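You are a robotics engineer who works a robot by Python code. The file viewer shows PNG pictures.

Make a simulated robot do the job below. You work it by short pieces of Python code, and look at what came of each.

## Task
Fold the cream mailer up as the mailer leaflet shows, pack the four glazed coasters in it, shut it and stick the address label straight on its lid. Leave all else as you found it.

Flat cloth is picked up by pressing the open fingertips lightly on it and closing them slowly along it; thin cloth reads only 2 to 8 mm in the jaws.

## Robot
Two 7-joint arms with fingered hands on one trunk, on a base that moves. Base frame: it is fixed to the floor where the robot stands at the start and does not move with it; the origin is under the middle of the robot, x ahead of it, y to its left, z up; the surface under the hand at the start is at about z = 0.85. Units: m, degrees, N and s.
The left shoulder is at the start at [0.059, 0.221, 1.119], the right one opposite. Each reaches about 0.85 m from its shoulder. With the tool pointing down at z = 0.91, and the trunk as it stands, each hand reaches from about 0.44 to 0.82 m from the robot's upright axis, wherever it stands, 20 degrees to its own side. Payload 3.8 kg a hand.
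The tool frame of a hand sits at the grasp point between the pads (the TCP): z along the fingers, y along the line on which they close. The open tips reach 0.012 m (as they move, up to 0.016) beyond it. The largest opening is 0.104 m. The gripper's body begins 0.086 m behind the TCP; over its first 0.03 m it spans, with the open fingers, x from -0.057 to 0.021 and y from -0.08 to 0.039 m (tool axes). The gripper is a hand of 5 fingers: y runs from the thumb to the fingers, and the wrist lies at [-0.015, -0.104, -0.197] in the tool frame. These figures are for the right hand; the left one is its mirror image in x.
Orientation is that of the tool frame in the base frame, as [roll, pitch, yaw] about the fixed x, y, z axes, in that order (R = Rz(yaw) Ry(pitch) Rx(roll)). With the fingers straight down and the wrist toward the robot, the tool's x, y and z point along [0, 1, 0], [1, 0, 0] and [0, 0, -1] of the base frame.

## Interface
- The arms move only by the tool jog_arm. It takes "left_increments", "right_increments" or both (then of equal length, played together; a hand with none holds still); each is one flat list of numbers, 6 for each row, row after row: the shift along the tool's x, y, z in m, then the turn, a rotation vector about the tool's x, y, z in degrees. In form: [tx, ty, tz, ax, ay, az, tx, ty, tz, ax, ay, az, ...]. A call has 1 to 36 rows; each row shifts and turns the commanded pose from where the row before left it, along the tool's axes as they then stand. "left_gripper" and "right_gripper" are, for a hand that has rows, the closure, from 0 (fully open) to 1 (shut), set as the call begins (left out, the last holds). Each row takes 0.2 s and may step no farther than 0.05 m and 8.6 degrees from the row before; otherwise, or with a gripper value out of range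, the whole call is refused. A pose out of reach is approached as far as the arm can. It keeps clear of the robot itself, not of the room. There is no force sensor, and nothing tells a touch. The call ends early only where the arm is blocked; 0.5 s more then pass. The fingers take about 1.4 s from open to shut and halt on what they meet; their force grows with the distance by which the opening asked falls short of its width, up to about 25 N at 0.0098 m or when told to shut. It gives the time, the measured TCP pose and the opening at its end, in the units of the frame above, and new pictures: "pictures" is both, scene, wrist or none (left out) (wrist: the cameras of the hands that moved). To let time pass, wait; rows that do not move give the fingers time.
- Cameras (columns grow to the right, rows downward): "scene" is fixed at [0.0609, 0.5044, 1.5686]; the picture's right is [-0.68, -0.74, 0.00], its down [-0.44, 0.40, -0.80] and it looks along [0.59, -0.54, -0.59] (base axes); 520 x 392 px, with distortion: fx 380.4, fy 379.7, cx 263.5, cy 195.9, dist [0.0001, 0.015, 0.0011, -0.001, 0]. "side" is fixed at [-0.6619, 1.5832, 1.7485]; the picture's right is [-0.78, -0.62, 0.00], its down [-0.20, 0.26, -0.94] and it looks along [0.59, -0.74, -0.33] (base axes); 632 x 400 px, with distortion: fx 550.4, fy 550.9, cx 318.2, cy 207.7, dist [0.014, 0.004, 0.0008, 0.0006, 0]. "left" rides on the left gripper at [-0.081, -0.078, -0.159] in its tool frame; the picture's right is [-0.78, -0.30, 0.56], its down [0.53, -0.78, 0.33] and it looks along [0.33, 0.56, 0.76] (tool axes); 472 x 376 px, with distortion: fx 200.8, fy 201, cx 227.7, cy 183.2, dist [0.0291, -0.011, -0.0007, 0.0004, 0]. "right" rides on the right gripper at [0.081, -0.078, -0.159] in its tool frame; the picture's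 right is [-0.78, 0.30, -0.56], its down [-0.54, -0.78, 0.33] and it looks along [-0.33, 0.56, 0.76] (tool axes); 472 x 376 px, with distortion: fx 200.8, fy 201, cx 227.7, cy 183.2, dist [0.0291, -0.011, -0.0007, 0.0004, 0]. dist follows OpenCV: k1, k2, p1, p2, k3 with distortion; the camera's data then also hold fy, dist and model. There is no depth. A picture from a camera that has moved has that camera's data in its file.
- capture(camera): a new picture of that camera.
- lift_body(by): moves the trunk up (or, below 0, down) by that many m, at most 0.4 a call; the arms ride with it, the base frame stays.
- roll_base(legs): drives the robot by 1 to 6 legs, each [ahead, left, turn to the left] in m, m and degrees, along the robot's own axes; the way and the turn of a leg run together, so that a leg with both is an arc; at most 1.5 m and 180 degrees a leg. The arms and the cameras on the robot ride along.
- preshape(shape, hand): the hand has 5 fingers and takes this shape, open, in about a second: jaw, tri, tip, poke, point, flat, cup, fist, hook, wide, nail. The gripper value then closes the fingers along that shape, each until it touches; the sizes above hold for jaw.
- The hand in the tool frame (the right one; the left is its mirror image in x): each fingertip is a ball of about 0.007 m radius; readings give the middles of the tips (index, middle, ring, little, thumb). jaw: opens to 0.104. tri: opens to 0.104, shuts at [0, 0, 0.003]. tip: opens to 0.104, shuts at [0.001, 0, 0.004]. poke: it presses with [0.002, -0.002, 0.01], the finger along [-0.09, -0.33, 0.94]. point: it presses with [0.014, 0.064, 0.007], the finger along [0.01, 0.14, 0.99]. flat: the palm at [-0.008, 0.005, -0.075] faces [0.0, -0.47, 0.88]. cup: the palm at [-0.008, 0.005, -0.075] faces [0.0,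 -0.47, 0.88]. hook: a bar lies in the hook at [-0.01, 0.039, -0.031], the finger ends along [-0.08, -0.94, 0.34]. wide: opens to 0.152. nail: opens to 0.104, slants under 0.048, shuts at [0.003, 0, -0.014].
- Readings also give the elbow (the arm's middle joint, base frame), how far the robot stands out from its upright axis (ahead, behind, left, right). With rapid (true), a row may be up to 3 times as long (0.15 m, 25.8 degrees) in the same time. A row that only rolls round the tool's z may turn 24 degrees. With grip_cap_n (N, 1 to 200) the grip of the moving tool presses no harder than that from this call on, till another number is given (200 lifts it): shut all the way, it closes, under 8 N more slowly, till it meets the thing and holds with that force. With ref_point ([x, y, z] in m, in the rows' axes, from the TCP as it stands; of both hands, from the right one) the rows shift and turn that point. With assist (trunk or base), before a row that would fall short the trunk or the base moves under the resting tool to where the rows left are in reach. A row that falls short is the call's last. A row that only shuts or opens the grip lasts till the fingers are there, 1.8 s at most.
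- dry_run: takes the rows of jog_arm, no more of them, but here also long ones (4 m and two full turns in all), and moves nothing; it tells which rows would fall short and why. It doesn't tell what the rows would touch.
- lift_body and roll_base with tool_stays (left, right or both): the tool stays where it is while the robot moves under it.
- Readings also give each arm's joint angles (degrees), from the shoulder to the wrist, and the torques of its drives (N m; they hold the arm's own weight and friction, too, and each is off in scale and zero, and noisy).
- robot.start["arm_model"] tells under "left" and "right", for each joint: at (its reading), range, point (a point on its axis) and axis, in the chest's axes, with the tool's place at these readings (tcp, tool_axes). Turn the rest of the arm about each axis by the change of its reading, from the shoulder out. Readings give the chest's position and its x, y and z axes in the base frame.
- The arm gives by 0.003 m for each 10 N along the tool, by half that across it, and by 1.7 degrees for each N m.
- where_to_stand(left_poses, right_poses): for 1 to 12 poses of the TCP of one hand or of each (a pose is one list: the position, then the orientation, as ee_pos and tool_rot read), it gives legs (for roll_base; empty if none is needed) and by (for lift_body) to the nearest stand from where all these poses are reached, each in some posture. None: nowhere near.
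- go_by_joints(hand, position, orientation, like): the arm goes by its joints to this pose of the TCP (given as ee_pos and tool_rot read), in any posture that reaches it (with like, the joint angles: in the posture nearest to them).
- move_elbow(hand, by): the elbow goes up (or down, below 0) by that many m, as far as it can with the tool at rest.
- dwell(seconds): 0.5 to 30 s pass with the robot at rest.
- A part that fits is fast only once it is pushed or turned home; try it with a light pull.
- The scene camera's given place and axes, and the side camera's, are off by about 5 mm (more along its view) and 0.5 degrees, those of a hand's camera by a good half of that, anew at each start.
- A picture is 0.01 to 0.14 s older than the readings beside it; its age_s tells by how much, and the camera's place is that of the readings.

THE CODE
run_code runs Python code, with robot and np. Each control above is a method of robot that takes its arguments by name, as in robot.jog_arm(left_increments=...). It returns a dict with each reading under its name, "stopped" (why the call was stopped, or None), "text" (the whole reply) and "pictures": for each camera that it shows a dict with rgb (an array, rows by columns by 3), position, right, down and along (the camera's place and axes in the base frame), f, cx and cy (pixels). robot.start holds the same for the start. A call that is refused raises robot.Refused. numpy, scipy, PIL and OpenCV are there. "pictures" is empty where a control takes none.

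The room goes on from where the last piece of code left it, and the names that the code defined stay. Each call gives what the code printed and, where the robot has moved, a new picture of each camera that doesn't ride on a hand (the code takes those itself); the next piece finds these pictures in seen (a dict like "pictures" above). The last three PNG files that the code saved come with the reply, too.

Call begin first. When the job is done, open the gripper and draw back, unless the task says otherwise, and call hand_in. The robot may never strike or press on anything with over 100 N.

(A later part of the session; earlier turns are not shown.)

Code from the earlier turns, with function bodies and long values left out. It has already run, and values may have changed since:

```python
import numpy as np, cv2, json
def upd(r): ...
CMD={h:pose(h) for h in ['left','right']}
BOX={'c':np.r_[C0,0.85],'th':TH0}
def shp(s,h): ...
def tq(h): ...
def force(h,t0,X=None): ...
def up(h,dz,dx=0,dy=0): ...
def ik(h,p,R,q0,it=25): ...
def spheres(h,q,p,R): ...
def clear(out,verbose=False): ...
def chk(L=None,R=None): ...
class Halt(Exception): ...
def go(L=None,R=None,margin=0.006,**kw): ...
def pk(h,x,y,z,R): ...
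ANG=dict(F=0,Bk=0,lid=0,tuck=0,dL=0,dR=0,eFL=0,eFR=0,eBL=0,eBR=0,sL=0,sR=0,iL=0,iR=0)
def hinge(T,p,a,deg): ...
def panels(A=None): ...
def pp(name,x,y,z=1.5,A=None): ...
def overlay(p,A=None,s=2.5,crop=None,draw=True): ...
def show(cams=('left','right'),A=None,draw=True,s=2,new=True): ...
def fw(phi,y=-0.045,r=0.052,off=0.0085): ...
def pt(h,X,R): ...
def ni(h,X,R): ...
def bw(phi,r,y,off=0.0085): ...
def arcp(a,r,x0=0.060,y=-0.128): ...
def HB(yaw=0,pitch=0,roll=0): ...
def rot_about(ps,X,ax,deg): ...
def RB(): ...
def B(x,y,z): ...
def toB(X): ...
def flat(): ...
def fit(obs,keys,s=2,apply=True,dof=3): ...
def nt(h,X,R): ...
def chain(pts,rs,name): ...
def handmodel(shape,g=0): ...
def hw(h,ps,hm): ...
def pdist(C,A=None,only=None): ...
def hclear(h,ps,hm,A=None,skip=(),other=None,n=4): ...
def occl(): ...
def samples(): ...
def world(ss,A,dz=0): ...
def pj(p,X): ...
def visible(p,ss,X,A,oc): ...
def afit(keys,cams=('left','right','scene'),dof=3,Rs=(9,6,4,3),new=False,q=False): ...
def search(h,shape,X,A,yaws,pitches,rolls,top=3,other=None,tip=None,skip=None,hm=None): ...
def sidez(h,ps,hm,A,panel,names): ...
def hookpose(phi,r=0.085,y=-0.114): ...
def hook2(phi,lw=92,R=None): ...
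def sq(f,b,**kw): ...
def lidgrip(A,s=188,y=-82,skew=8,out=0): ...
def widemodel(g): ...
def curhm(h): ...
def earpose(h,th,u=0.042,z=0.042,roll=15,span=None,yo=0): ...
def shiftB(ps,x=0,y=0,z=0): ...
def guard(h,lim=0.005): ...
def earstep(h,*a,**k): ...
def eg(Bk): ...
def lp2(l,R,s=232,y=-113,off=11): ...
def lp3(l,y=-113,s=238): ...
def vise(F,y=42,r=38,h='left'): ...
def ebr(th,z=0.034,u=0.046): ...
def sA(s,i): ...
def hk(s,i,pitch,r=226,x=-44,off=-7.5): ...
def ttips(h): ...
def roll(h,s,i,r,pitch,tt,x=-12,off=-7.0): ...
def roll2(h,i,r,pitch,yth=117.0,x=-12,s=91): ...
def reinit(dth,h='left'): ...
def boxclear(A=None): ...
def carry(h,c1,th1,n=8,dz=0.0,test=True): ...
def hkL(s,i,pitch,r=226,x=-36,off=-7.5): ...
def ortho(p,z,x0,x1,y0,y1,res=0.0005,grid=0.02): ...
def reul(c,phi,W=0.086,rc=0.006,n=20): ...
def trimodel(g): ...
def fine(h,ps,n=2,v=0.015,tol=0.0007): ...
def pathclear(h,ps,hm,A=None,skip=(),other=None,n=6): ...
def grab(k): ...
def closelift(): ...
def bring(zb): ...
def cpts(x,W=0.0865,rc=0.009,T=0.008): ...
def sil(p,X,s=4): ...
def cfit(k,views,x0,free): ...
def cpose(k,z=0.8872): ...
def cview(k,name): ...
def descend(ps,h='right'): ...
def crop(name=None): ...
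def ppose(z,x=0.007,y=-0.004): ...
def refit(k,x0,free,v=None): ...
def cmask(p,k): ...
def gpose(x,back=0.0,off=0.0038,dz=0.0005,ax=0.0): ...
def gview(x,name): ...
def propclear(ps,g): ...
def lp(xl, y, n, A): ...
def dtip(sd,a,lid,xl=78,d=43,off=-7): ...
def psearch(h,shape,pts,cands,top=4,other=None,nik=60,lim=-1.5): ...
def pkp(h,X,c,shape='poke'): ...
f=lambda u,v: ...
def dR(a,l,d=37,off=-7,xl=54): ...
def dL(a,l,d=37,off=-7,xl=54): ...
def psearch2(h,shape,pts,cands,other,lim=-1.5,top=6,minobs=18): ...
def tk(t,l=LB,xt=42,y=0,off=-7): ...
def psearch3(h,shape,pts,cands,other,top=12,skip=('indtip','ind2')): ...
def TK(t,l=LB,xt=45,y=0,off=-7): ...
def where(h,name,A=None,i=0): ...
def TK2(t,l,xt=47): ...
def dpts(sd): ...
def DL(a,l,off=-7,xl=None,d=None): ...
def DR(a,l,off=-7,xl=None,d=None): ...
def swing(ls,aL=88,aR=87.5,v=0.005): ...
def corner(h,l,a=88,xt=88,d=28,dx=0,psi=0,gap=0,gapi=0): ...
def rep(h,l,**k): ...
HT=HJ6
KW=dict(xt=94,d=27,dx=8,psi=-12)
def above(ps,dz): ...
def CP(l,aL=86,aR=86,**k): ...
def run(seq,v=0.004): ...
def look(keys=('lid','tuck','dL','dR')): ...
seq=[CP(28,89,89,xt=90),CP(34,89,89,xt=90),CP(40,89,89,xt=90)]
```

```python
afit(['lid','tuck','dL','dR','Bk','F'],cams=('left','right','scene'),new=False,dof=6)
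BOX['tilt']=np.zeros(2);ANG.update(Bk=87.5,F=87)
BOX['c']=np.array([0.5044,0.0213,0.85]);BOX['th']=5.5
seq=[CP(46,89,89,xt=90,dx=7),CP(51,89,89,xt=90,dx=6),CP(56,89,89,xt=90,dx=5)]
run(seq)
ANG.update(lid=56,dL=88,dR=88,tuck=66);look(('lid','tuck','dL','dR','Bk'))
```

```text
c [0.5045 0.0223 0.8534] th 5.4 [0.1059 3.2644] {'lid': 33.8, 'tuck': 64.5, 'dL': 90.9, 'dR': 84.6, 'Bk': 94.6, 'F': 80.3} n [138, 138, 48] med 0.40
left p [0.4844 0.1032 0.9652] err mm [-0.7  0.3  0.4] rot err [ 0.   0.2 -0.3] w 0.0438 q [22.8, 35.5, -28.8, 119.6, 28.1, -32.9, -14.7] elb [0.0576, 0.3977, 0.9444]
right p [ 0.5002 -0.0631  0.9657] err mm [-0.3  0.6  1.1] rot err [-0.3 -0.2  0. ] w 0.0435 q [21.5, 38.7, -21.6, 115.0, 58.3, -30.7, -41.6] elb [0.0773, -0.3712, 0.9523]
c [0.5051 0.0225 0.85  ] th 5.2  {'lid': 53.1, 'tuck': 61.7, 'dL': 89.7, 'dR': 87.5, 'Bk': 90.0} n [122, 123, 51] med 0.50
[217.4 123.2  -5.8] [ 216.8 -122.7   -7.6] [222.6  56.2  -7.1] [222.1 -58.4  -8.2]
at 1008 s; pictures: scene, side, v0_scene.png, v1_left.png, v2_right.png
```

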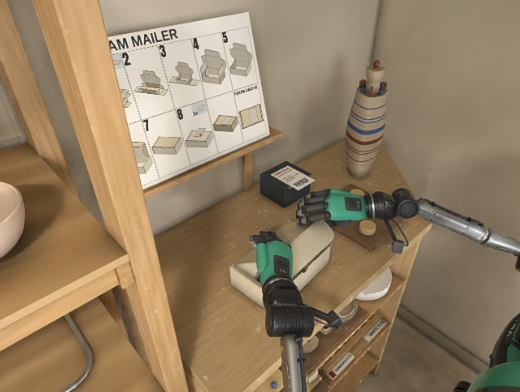

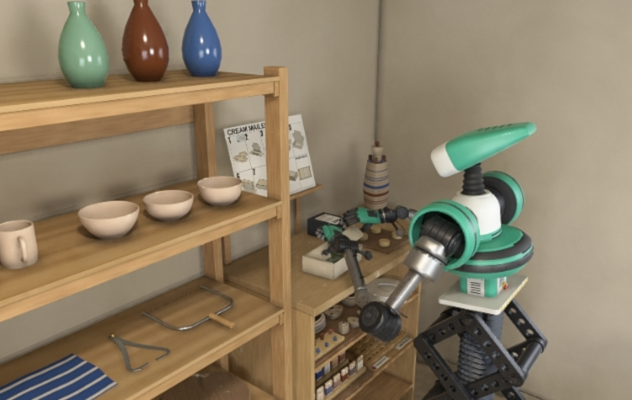

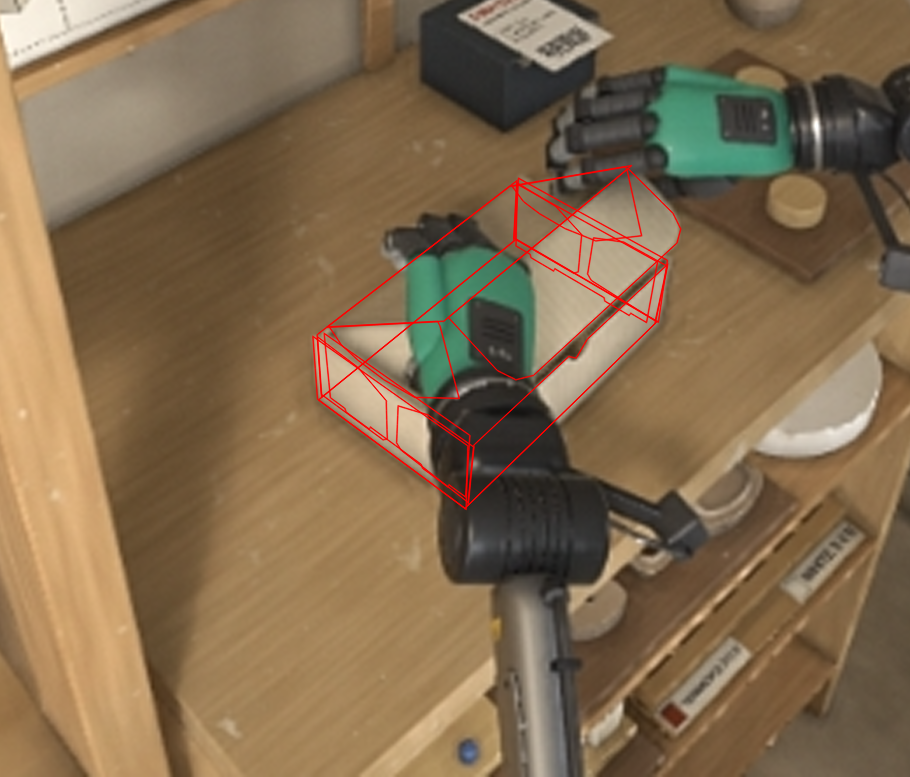

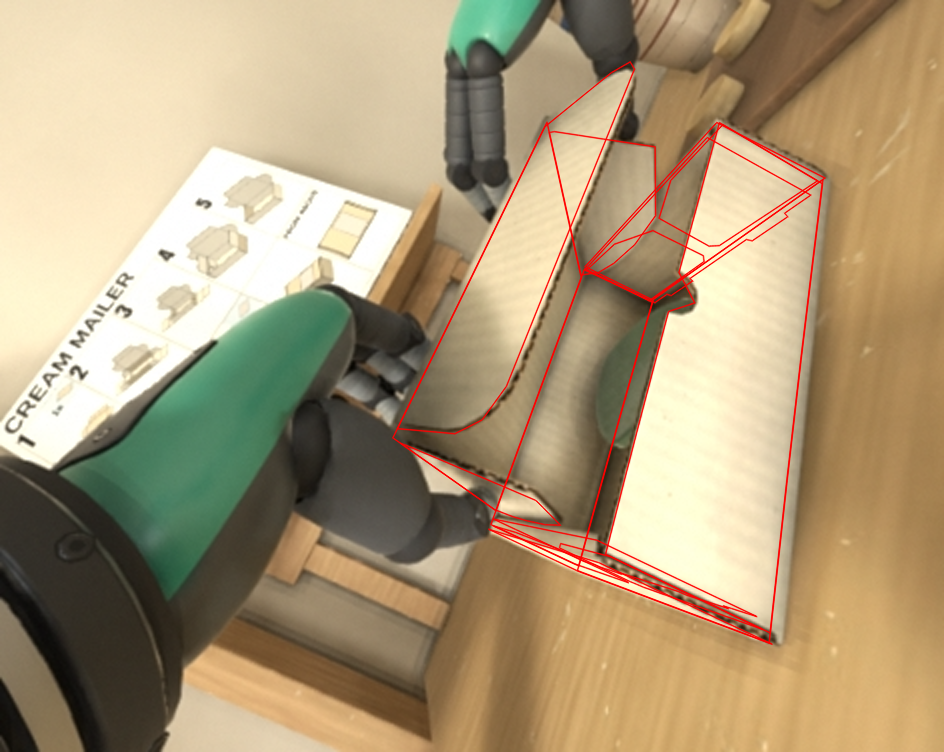

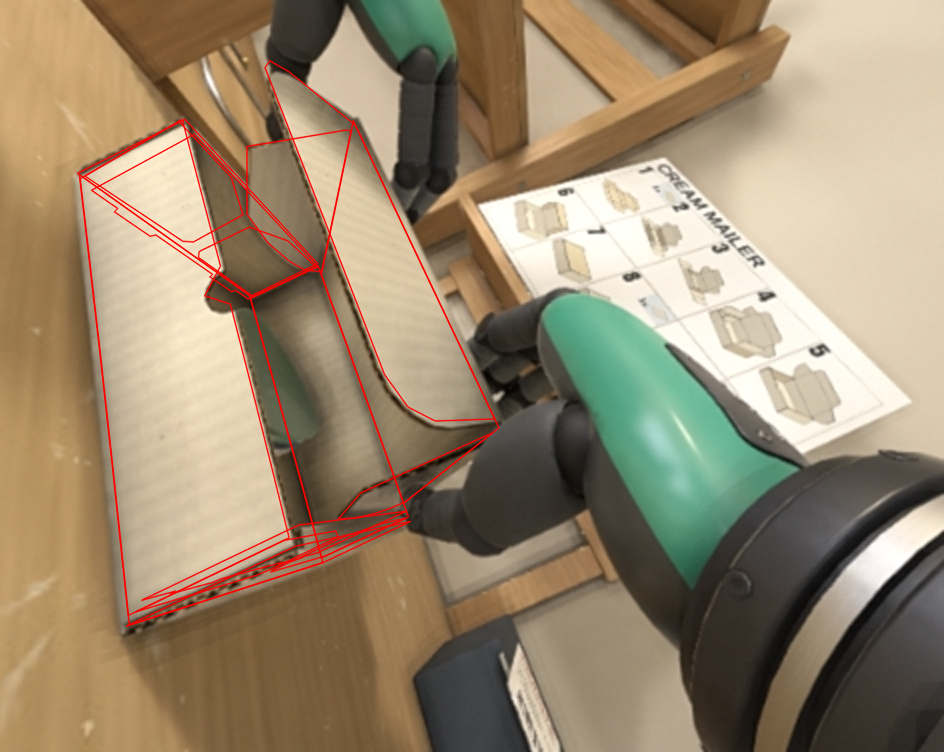

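```python
BOX['c']=np.array([0.5044,0.0215,0.85]);BOX['th']=5.4;ANG.update(Bk=87.5,lid=56)
run([CP(56,89,89,xt=90,dx=5,gap=6),CP(52,89,89,xt=92,dx=5,gap=8),CP(46,89,89,xt=94,dx=5,gap=9,gapi=3)],v=0.005)
ANG.update(lid=52);look(('lid','tuck','dL','dR'))
```

```text
left p [0.4935 0.1133 0.9824] err mm [ 0.8 -0.8  0.6] rot err [-0.3 -0.2  0. ] w 0.0428 q [28.7, 35.2, -27.1, 118.6, 35.2, -43.5, -9.0] elb [0.0769, 0.4012, 0.9541]
right p [ 0.5101 -0.0716  0.9826] err mm [0.5 1.3 0.9] rot err [-0.2 -0.2  0. ] w 0.0428 q [27.8, 37.6, -20.3, 113.3, 57.4, -42.2, -29.8] elb [0.1005, -0.3665, 0.9623]
c [0.5042 0.0227 0.85  ] th 4.9  {'lid': 57.0, 'tuck': 45.2, 'dL': 81.2, 'dR': 75.3} n [97, 110, 42] med 0.65
[225.8 106.6 -11.8] [ 224.7 -108.   -14.6] [222.7  67.1 -28.4] [221.5 -70.2 -28.3]
at 1010 s; pictures: scene, side, v0_scene.png, v1_left.png, v2_right.png
```

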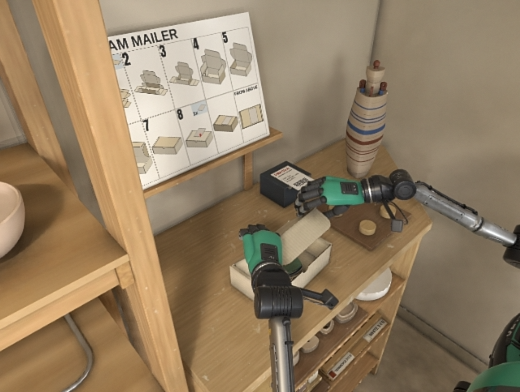

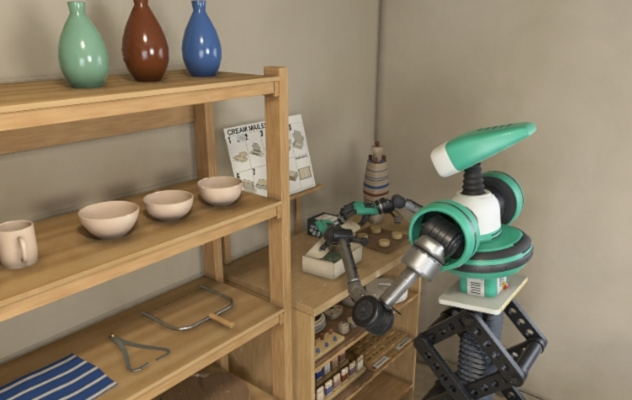

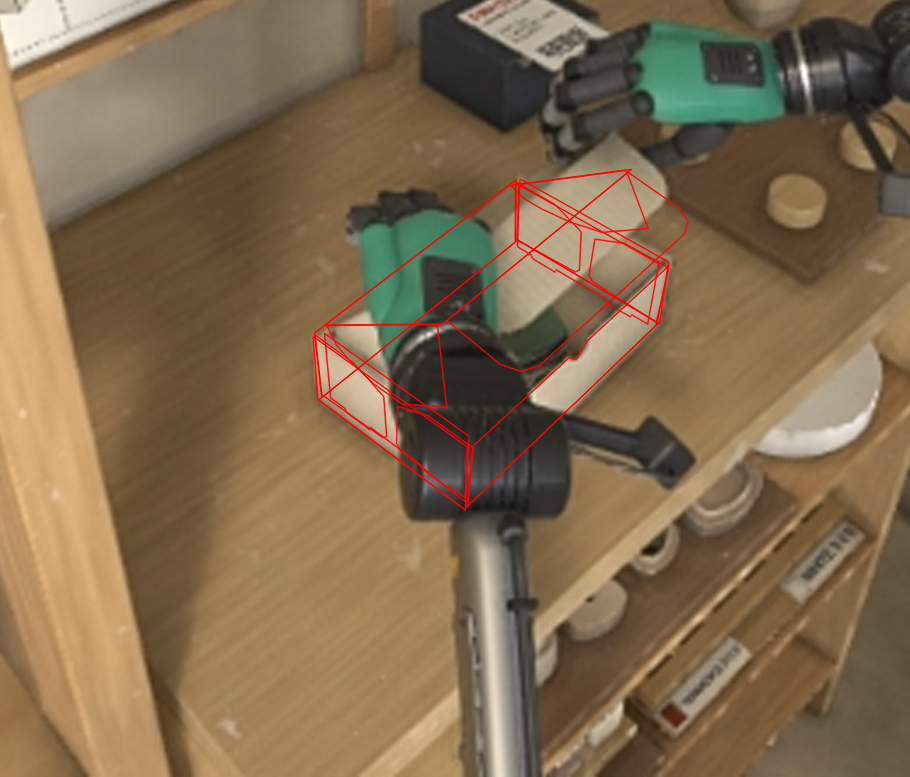

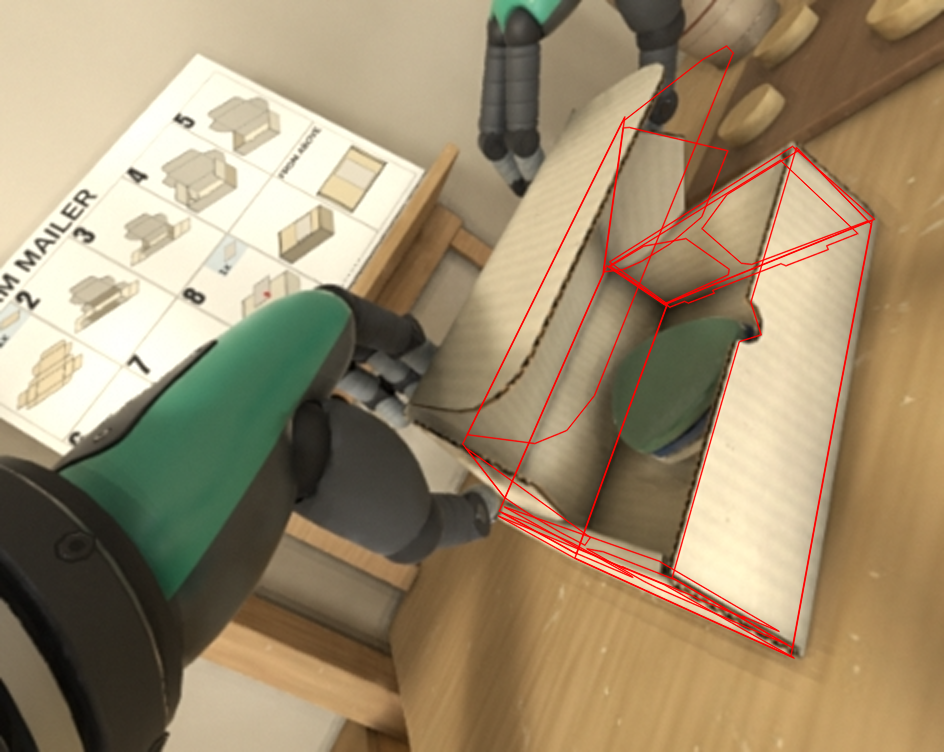

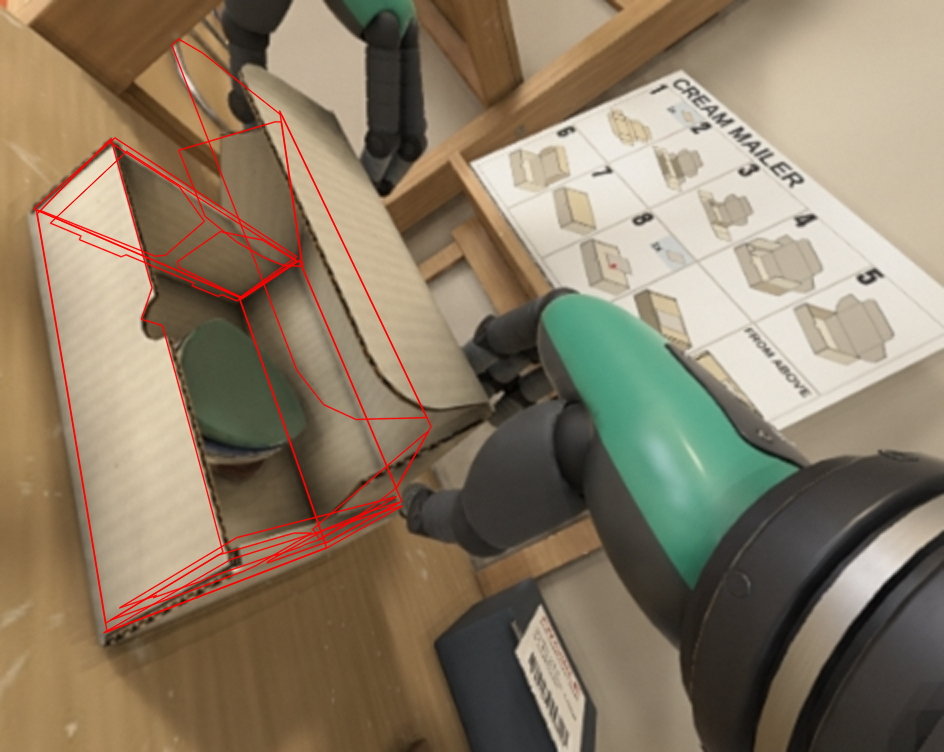

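```python
BOX['c']=np.array([0.5044,0.0215,0.85]);BOX['th']=5.4;ANG.update(Bk=87.5,lid=45,tuck=65,dL=84,dR=84)
afit(['lid','tuck','dL','dR','Bk'],cams=('left','right','scene'),new=False)
print(where('left','dL',i=4),where('right','dR',i=4),where('left','lid'),where('right','lid'))
show(('left','right'),new=False)
```

```text
c [0.5044 0.0204 0.85  ] th 5.1  {'lid': 43.6, 'tuck': 61.7, 'dL': 83.2, 'dR': 83.3, 'Bk': 88.7} n [125, 131, 57] med 0.52
[220.7 125.5 -12.2] [ 220.3 -124.8  -11.5] [225.7  69.4  -8.8] [225.  -67.9  -8.7]
at 1010 s; pictures: v0_left.png, v1_right.png
```

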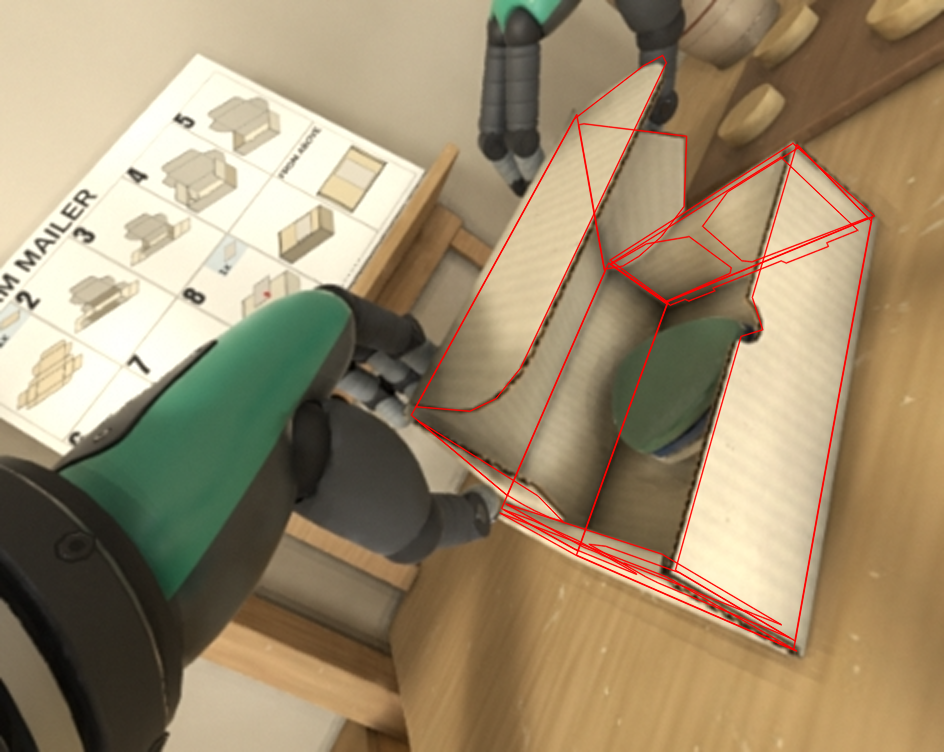

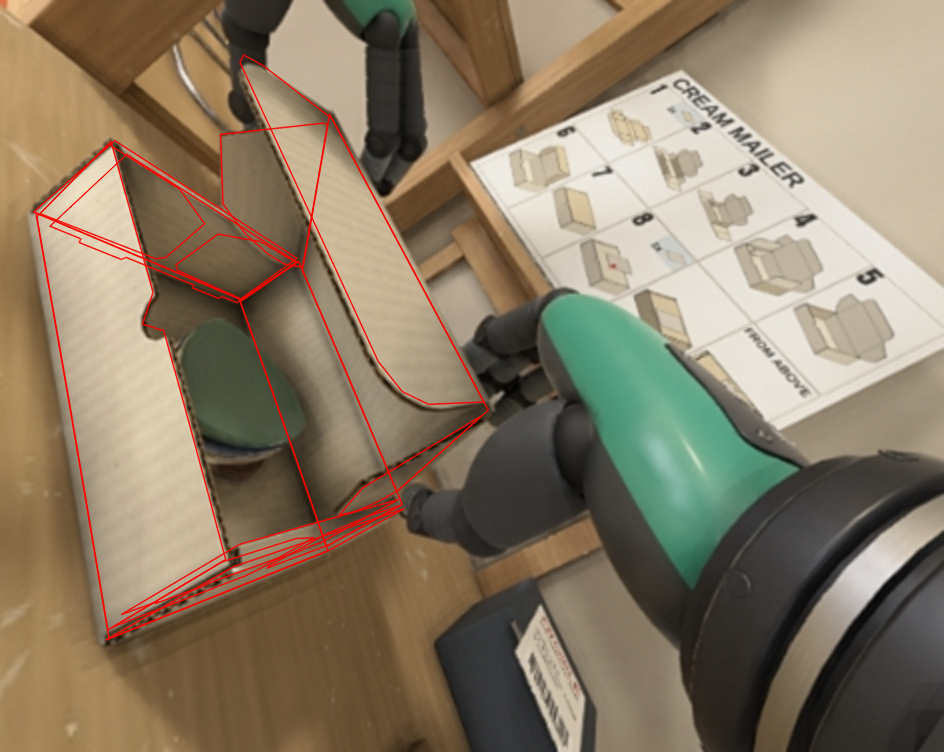

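```python
BOX['c']=np.array([0.5044,0.0213,0.85]);BOX['th']=5.3;ANG.update(Bk=87.5)
def lidnow(init,tk_=64):
    c=BOX['c'].copy();th=BOX['th'];best=None
    ANG.update(lid=init,tuck=tk_)
    afit(['lid','tuck'],cams=('left','right'),new=True)
    print(where('left','lid'),where('right','lid'))
    BOX['c']=c;BOX['th']=th
run([CP(43,89,89,xt=94,dx=5,gap=9,gapi=4)],v=0.005);lidnow(44)
run([CP(48,89,89,xt=92,dx=5,gap=8),CP(53,89,89,xt=91,dx=5,gap=8),CP(58,89,89,xt=90,dx=5,gap=8)],v=0.005);lidnow(58)
upd(robot.dwell(seconds=20))
run([CP(53,89,89,xt=91,dx=5,gap=8),CP(48,89,89,xt=92,dx=5,gap=8),CP(43,89,89,xt=94,dx=5,gap=9,gapi=4)],v=0.005);lidnow(48)
show(('left','right'),new=False)
```

```text
left p [0.497  0.1137 0.9862] err mm [ 0.2 -1.1  0.4] rot err [-0.  -0.1 -0.1] w 0.0428 q [31.2, 34.4, -27.0, 117.3, 36.9, -47.1, -7.5] elb [0.0865, 0.3963, 0.9581]
right p [ 0.5139 -0.0704  0.9861] err mm [0.4 2.8 0.4] rot err [0.1 0.  0. ] w 0.0434 q [29.9, 36.7, -20.4, 112.2, 57.1, -45.4, -26.3] elb [0.1108, -0.3661, 0.9649]
c [0.5054 0.0197 0.85  ] th 4.8  {'lid': 42.0, 'tuck': 78.8} n [117, 117] med 0.76
[227.7  70.6  -7.5] [227.5 -66.4  -9.1]
left p [0.4826 0.1107 0.9631] err mm [-0.4  0.   1. ] rot err [-0.2  0.  -0. ] w 0.0431 q [20.7, 36.8, -28.1, 119.9, 27.8, -29.5, -15.7] elb [0.0439, 0.4059, 0.9472]
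right p [ 0.4999 -0.0708  0.9635] err mm [0.7 0.9 1.7] rot err [ 0.1 -0.2 -0.3] w 0.0447 q [19.0, 39.5, -20.5, 115.1, 60.8, -27.6, -45.6] elb [0.0677, -0.3772, 0.9543]
c [0.5063 0.0221 0.85  ] th 5.0  {'lid': 58.2, 'tuck': 58.8} n [104, 110] med 0.44
[224.4  63.5  -5.7] [226.1 -65.2  -8.2]
left p [0.4978 0.1151 0.9865] err mm [1.  0.3 0.7] rot err [ 0.1 -0.1  0.1] w 0.0441 q [31.4, 34.5, -27.3, 117.1, 36.7, -46.8, -7.2] elb [0.09, 0.4024, 0.9602]
right p [ 0.5135 -0.0717  0.9839] err mm [ 0.   1.5 -1.8] rot err [ 0.1  0.  -0.3] w 0.0437 q [29.6, 35.9, -19.8, 112.1, 56.4, -46.0, -26.5] elb [0.1095, -0.3569, 0.9599]
c [0.5054 0.0212 0.85  ] th 5.2  {'lid': 49.5, 'tuck': 61.1} n [103, 98] med 0.73
[225.5  69.2 -21.7] [224.8 -69.6 -19.1]
at 1034 s; pictures: scene, side, v0_left.png, v1_right.png
```

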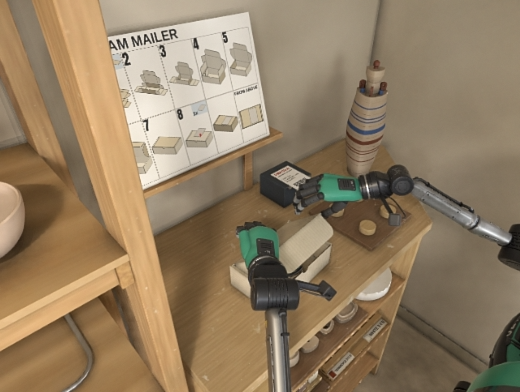

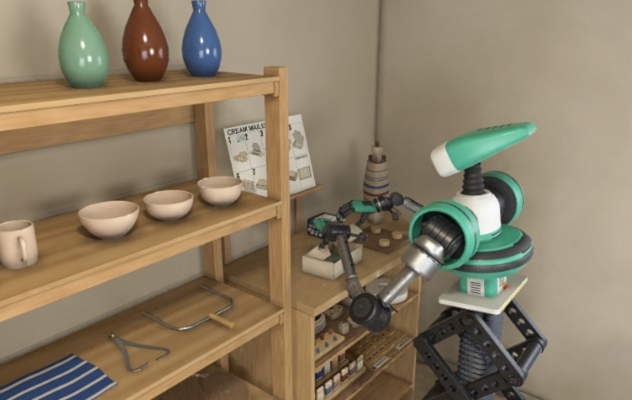

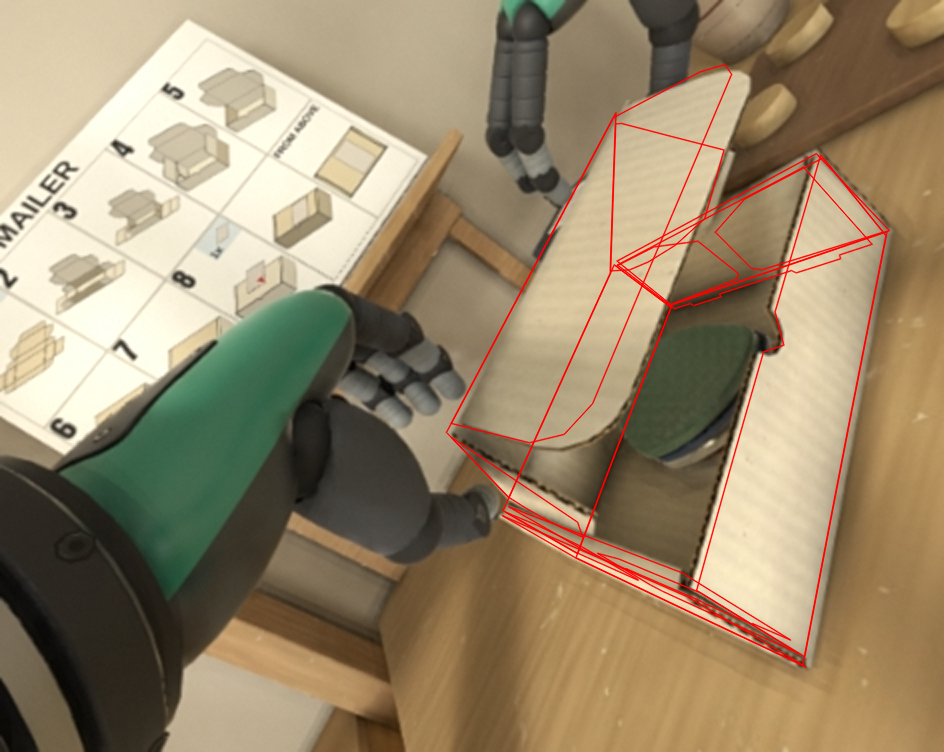

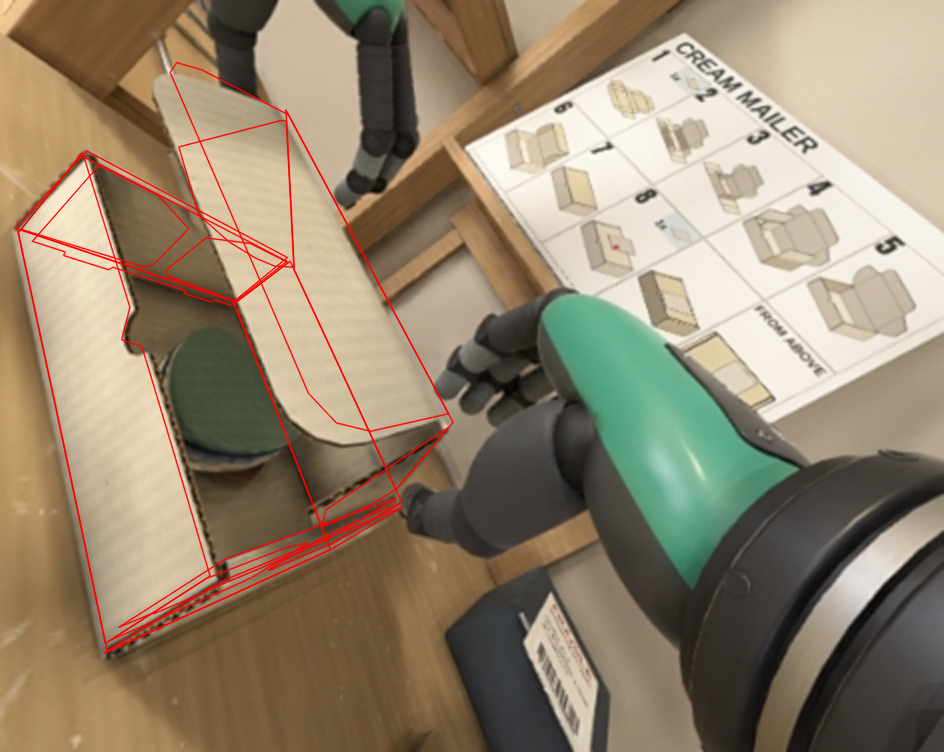

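```python
lidnow(52,66)
pl=[(CMD['left'][0]+np.array([0,0.012,0.05]),CMD['left'][1])];pr=[(CMD['right'][0]+np.array([0,-0.015,0.05]),CMD['right'][1]),(np.array([0.54,-0.14,1.03]),HB(60,25,0))]
print(pathclear('left',pl,HT),pathclear('right',pr,HT))
go(L=pl,R=pr,v=0.012)
shp('point','right')
afit(['lid','tuck','dL','dR'],cams=('left','right','scene'),new=True)
show(('scene','left','right'),new=False)
XS=B(0.0765,-0.088,0.024)
c3=[(y,p,r) for y in(60,75,90) for p in(5,20,35) for r in(-15,0,15,30)]
psearch3('right','point',[(XS,{})],c3,None,top=10)
psearch3('right','poke',[(XS,{})],c3,None,top=5)
```

```text
c [0.5054 0.0209 0.85  ] th 5.3  {'lid': 53.2, 'tuck': 57.4} n [113, 107] med 0.47
[223.7  69.5 -28. ] [223.3 -69.2 -25.2]
[(9.5, 'dL', 'thtip'), (11.4, 'lid', 'thtip')] [(11.0, 'dR', 'thtip'), (13.0, 'lid', 'thtip')]
left p [0.4971 0.1266 1.0363] err mm [ 0.3 -0.2  0.5] rot err [ 0.1 -0.1  0.1] w 0.0441 q [36.7, 36.2, -24.9, 119.1, 41.7, -52.7, -6.3] elb [0.1038, 0.4089, 0.979]
right p [ 0.5397 -0.1389  1.03  ] err mm [-0.3  1.1  0. ] rot err [ 0.5 -0.2 -0.2] w 0.0438 q [52.8, 36.1, -18.6, 82.5, 90.2, -74.5, -45.3] elb [0.1838, -0.3592, 1.0261]
c [0.5047 0.0186 0.85  ] th 5.0  {'lid': 53.1, 'tuck': 57.9, 'dL': 81.6, 'dR': 88.2} n [106, 56, 28] med 0.50
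point (90, 5, 15) (4.5, 'Bk', 'ind1') 1.9 12.5 [([59, 14, -15, 53, 59, -94, -74], np.float64(0.085)), ([59, 14, -15, 53, 59, -94, -74], np.float64(0.085))]
point (75, 5, 15) (1.2, 'Bk', 'ind1') 0.7 7.9 [([68, 17, -29, 38, 76, -86, -68], np.float64(0.037)), ([68, 17, -29, 38, 76, -86, -68], np.float64(0.037))]
point (90, 5, 0) (-0.6, 'Bk', 'ind1') -0.6 25.9 [([69, 16, -30, 38, 74, -85, -87], np.float64(0.037)), ([69, 16, -30, 38, 74, -85, -87], np.float64(0.037))]
point (90, 20, 0) (-1.2, 'disp', 'palm') -1.2 -1.2 [([62, 18, -22, 39, 82, -83, -92], np.float64(0.051)), ([62, 18, -22, 39, 82, -83, -92], np.float64(0.051))]
point (60, 20, 30) (-2.0, 'Bk', 'ind1') -2.0 -1.3 [([68, 16, -27, 19, 94, -82, -64], np.float64(0.009)), ([68, 16, -27, 19, 94, -82, -64], np.float64(0.009))]
point (60, 5, 15) (-3.0, 'Bk', 'ind1') -3.0 9.2 [([70, 18, -35, 33, 82, -81, -59], np.float64(0.0)), ([70, 18, -35, 33, 82, -81, -59], np.float64(0.0))]
point (90, 20, -15) (-4.0, 'Bk', 'ind1') -4.0 12.9 [([66, 17, -25, 32, 88, -80, -108], np.float64(0.023)), ([66, 17, -25, 32, 88, -80, -108], np.float64(0.023))]
point (75, 20, 0) (-4.4, 'Bk', 'ind1') -4.4 6.3 [([75, 13, -29, 11, 90, -80, -97], np.float64(0.001)), ([75, 13, -29, 11, 90, -80, -97], np.float64(0.001))]
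point (75, 5, 0) (-4.9, 'Bk', 'ind1') -4.9 17.2 [([72, 16, -37, 31, 81, -80, -79], np.float64(0.0)), ([72, 16, -37, 31, 81, -80, -79], np.float64(0.0))]
point (60, 20, 15) (-5.2, 'Bk', 'ind1') -5.2 8.7 [([58, 22, -26, 42, 90, -74, -64], np.float64(0.0)), ([58, 22, -26, 42, 90, -74, -64], np.float64(0.0))]
poke (90, 5, 30) (2.7, 'Bk', 'th2') 2.6 15.5 [([50, 1, 0, 68, 43, -103, -62], np.float64(0.129)), ([50, 1, 0, 68, 43, -103, -62], np.float64(0.129))]
poke (90, 20, 30) (-1.1, 'disp', 'flange') -1.1 -1.1 [([56, 11, -12, 53, 71, -92, -60], np.float64(0.101)), ([56, 11, -12, 53, 71, -92, -60], np.float64(0.101))]
poke (90, 20, 15) (-1.3, 'sR', 'th2') -1.3 14.9 [([57, 13, -17, 53, 75, -87, -71], np.float64(0.074)), ([57, 13, -17, 53, 75, -87, -71], np.float64(0.074))]
poke (75, 5, 30) (-2.3, 'sR', 'th2') -2.3 18.6 [([58, 11, -16, 53, 64, -90, -50], np.float64(0.083)), ([58, 11, -16, 53, 64, -90, -50], np.float64(0.083))]
poke (90, 5, 15) (-3.3, 'Bk', 'th2') -3.3 5.8 [([61, 11, -20, 53, 62, -92, -69], np.float64(0.073)), ([61, 11, -20, 53, 62, -92, -69], np.float64(0.073))]
at 1038 s; pictures: scene, side, v0_scene.png, v1_left.png, v2_right.png
```

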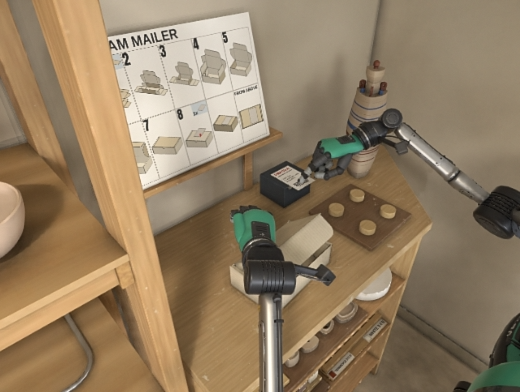

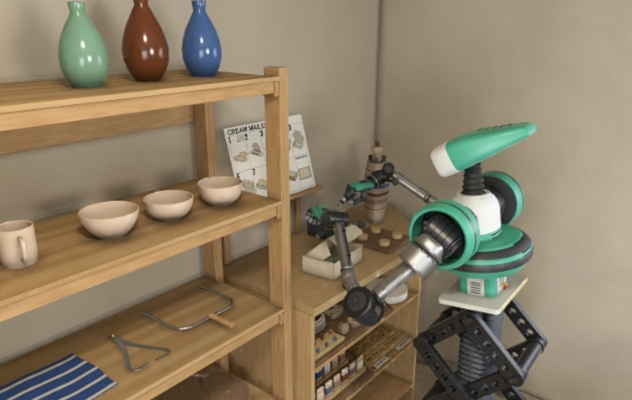

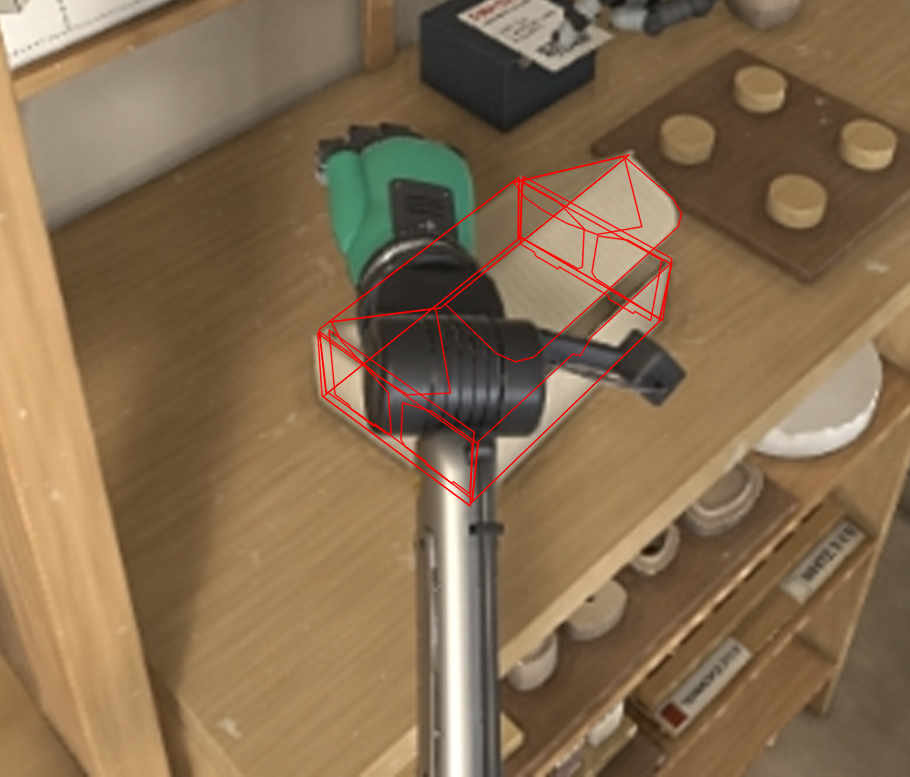

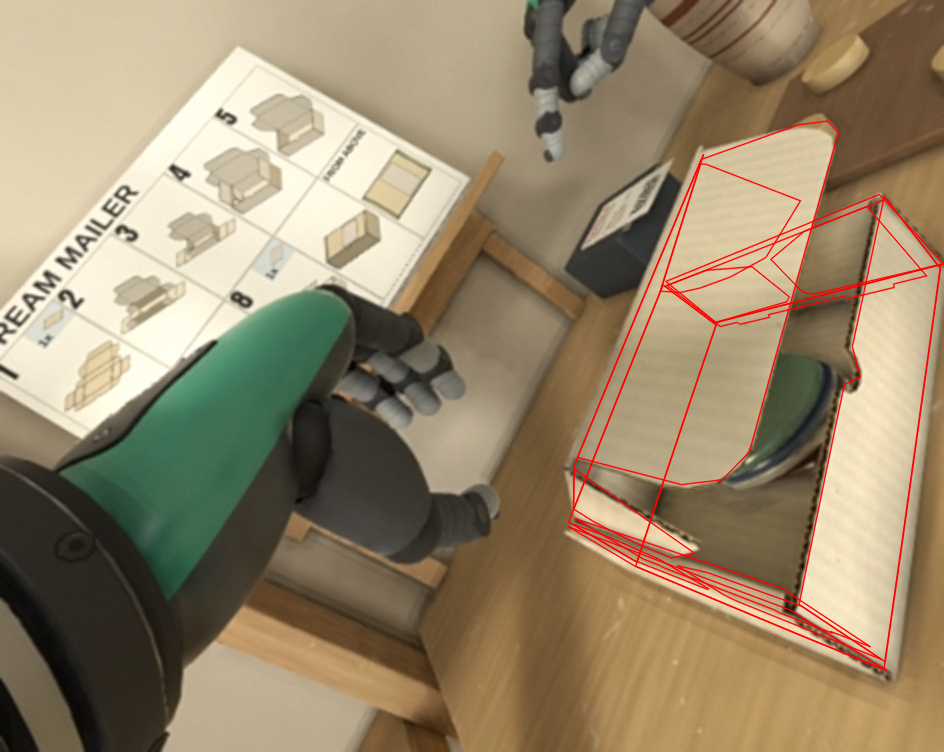

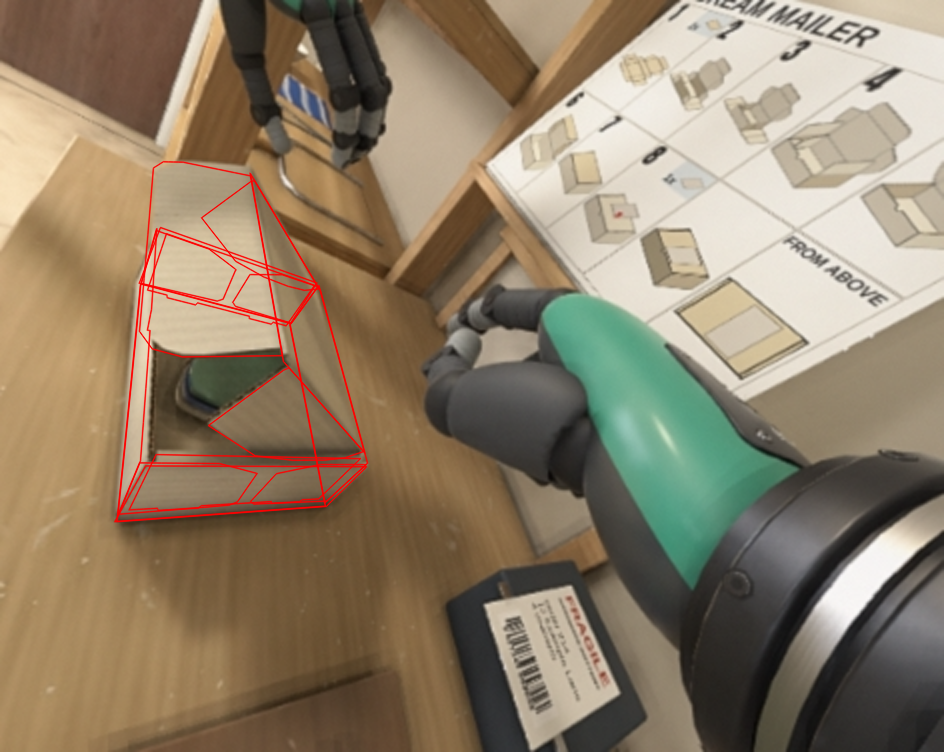

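```python
BOX['c']=np.array([0.5044,0.0208,0.85]);BOX['th']=5.3;ANG.update(lid=53,tuck=62,dL=86,dR=86)
c3=[(y,p,r) for y in(40,50,60,70) for p in(-5,5,15,25) for r in(-15,0,15,30)]
for XS in (B(0.0765,-0.098,0.045),B(0.0765,-0.098,0.034)):
    psearch3('right','point',[(XS,{})],c3,None,top=10);print()
psearch3('right','poke',[(B(0.0765,-0.098,0.045),{})],c3,None,top=10)
```

```text
point (70, -5, 30) (5.1, 'disp', 'lit2') 1.4 5.1 [([61, 15, -16, 53, 60, -97, -50], np.float64(0.082)), ([61, 15, -16, 53, 60, -97, -50], np.float64(0.082))]
point (60, -5, 30) (2.8, 'disp', 'littip') 0.7 2.8 [([70, 18, -29, 38, 74, -92, -47], np.float64(0.045)), ([70, 18, -29, 38, 74, -92, -47], np.float64(0.045))]
point (50, -5, 30) (2.8, 'disp', 'palm') -0.0 2.8 [([77, 15, -36, 23, 81, -88, -46], np.float64(0.014)), ([77, 15, -36, 23, 81, -88, -46], np.float64(0.014))]
point (70, -5, 15) (1.3, 'Bk', 'ind1') 0.0 8.7 [([80, 13, -39, 23, 75, -88, -66], np.float64(0.023)), ([80, 13, -39, 23, 75, -88, -66], np.float64(0.023))]
point (70, 5, 15) (1.4, 'Bk', 'ind1') -0.8 4.9 [([77, 15, -35, 23, 81, -86, -70], np.float64(0.016)), ([77, 15, -35, 23, 81, -86, -70], np.float64(0.016))]
point (70, 15, 15) (1.7, 'sR', 'ind1') -1.2 7.4 [([73, 17, -30, 23, 87, -84, -74], np.float64(0.012)), ([73, 17, -30, 23, 87, -84, -74], np.float64(0.012))]
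point (40, -5, 30) (1.3, 'Bk', 'ind1') -1.4 6.5 [([70, 20, -35, 37, 82, -85, -32], np.float64(0.0)), ([70, 20, -35, 37, 82, -85, -32], np.float64(0.0))]
point (60, -5, 15) (-0.2, 'Bk', 'ind1') -1.2 15.3 [([85, 9, -41, 11, 77, -86, -63], np.float64(0.001)), ([85, 9, -41, 11, 77, -86, -63], np.float64(0.001))]
point (50, 5, 30) (-0.7, 'disp', 'palm') -1.2 -0.7 [([71, 18, -32, 27, 87, -84, -48], np.float64(0.0)), ([71, 18, -32, 27, 87, -84, -48], np.float64(0.0))]
point (60, 25, 30) (-0.4, 'disp', 'lit0') -1.5 -0.4 [([69, 16, -24, 16, 96, -83, -67], np.float64(0.0)), ([69, 16, -24, 16, 96, -83, -67], np.float64(0.0))]

point (70, -5, 30) (5.1, 'disp', 'lit2') 1.9 5.1 [([60, 15, -16, 53, 60, -97, -51], np.float64(0.083)), ([60, 15, -16, 53, 60, -97, -51], np.float64(0.083))]
point (70, -5, 15) (1.7, 'Bk', 'ind1') 0.5 8.7 [([72, 17, -34, 38, 71, -88, -61], np.float64(0.033)), ([72, 17, -34, 38, 71, -88, -61], np.float64(0.033))]
point (70, 5, 15) (1.7, 'Bk', 'ind1') -0.3 4.7 [([76, 15, -35, 23, 81, -85, -71], np.float64(0.018)), ([76, 15, -35, 23, 81, -85, -71], np.float64(0.018))]
point (40, -5, 30) (1.3, 'disp', 'palm') -1.0 1.3 [([70, 20, -35, 35, 82, -84, -34], np.float64(0.0)), ([70, 20, -35, 35, 82, -84, -34], np.float64(0.0))]
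point (60, -5, 15) (0.1, 'Bk', 'ind1') -0.7 13.3 [([84, 9, -41, 11, 77, -85, -64], np.float64(0.002)), ([84, 9, -41, 11, 77, -85, -64], np.float64(0.002))]
point (70, 15, 15) (-0.7, 'disp', 'palm') -0.7 -0.7 [([72, 16, -30, 23, 87, -83, -75], np.float64(0.014)), ([72, 16, -30, 23, 87, -83, -75], np.float64(0.014))]
point (50, 15, 30) (0.3, 'sR', 'ind1') -1.8 5.4 [([59, 23, -26, 42, 91, -77, -46], np.float64(0.0)), ([59, 23, -26, 42, 91, -77, -46], np.float64(0.0))]
point (60, 5, 15) (0.0, 'Bk', 'ind1') -1.7 10.4 [([71, 19, -35, 32, 82, -82, -59], np.float64(0.0)), ([71, 19, -35, 32, 82, -82, -59], np.float64(0.0))]
point (60, -5, 30) (-1.0, 'disp', 'palm') -1.0 -1.0 [([69, 18, -29, 38, 73, -91, -47], np.float64(0.046)), ([69, 18, -29, 38, 73, -91, -47], np.float64(0.046))]
point (60, 25, 30) (-1.1, 'coasters', 'palm') -1.1 -1.1 [([71, 15, -24, 11, 96, -82, -70], np.float64(0.002)), ([71, 15, -24, 11, 96, -82, -70], np.float64(0.002))]

poke (70, 15, 30) (5.6, 'sR', 'th2') 2.6 16.3 [([66, 14, -24, 38, 83, -84, -53], np.float64(0.048)), ([66, 14, -24, 38, 83, -84, -53], np.float64(0.048))]
poke (70, 5, 30) (5.3, 'sR', 'th2') 2.7 28.6 [([60, 13, -18, 53, 68, -89, -46], np.float64(0.073)), ([60, 13, -18, 53, 68, -89, -46], np.float64(0.073))]
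poke (60, -5, 30) (4.6, 'sR', 'th2') 3.3 11.5 [([70, 12, -28, 38, 70, -87, -43], np.float64(0.053)), ([70, 12, -28, 38, 70, -87, -43], np.float64(0.053))]
poke (60, 25, 30) (4.6, 'sR', 'th2') 2.3 6.5 [([72, 12, -25, 18, 95, -79, -61], np.float64(0.009)), ([72, 12, -25, 18, 95, -79, -61], np.float64(0.009))]
poke (60, 5, 30) (3.6, 'sR', 'th2') 3.1 26.8 [([68, 14, -27, 38, 78, -83, -45], np.float64(0.04)), ([68, 14, -27, 38, 78, -83, -45], np.float64(0.04))]
poke (60, 15, 30) (3.8, 'sR', 'th2') 2.7 14.6 [([73, 12, -29, 23, 88, -80, -55], np.float64(0.019)), ([73, 12, -29, 23, 88, -80, -55], np.float64(0.019))]
poke (50, -5, 30) (3.2, 'sR', 'th2') 3.2 32.9 [([70, 13, -30, 38, 73, -83, -36], np.float64(0.037)), ([70, 13, -30, 38, 73, -83, -36], np.float64(0.037))]
poke (70, 25, 30) (3.1, 'disp', 'palm') 2.3 3.1 [([63, 16, -22, 38, 90, -81, -56], np.float64(0.039)), ([63, 16, -22, 38, 90, -81, -56], np.float64(0.039))]
poke (40, -5, 30) (2.4, 'sR', 'th2') 2.4 27.7 [([77, 10, -35, 23, 78, -79, -35], np.float64(0.012)), ([77, 10, -35, 23, 78, -79, -35], np.float64(0.012))]
poke (60, -5, 15) (2.4, 'sR', 'th2') 2.1 39.4 [([80, 8, -40, 23, 75, -82, -54], np.float64(0.012)), ([80, 8, -40, 23, 75, -82, -54], np.float64(0.012))]
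at 1038 s; pictures: none, as the robot has not moved
```

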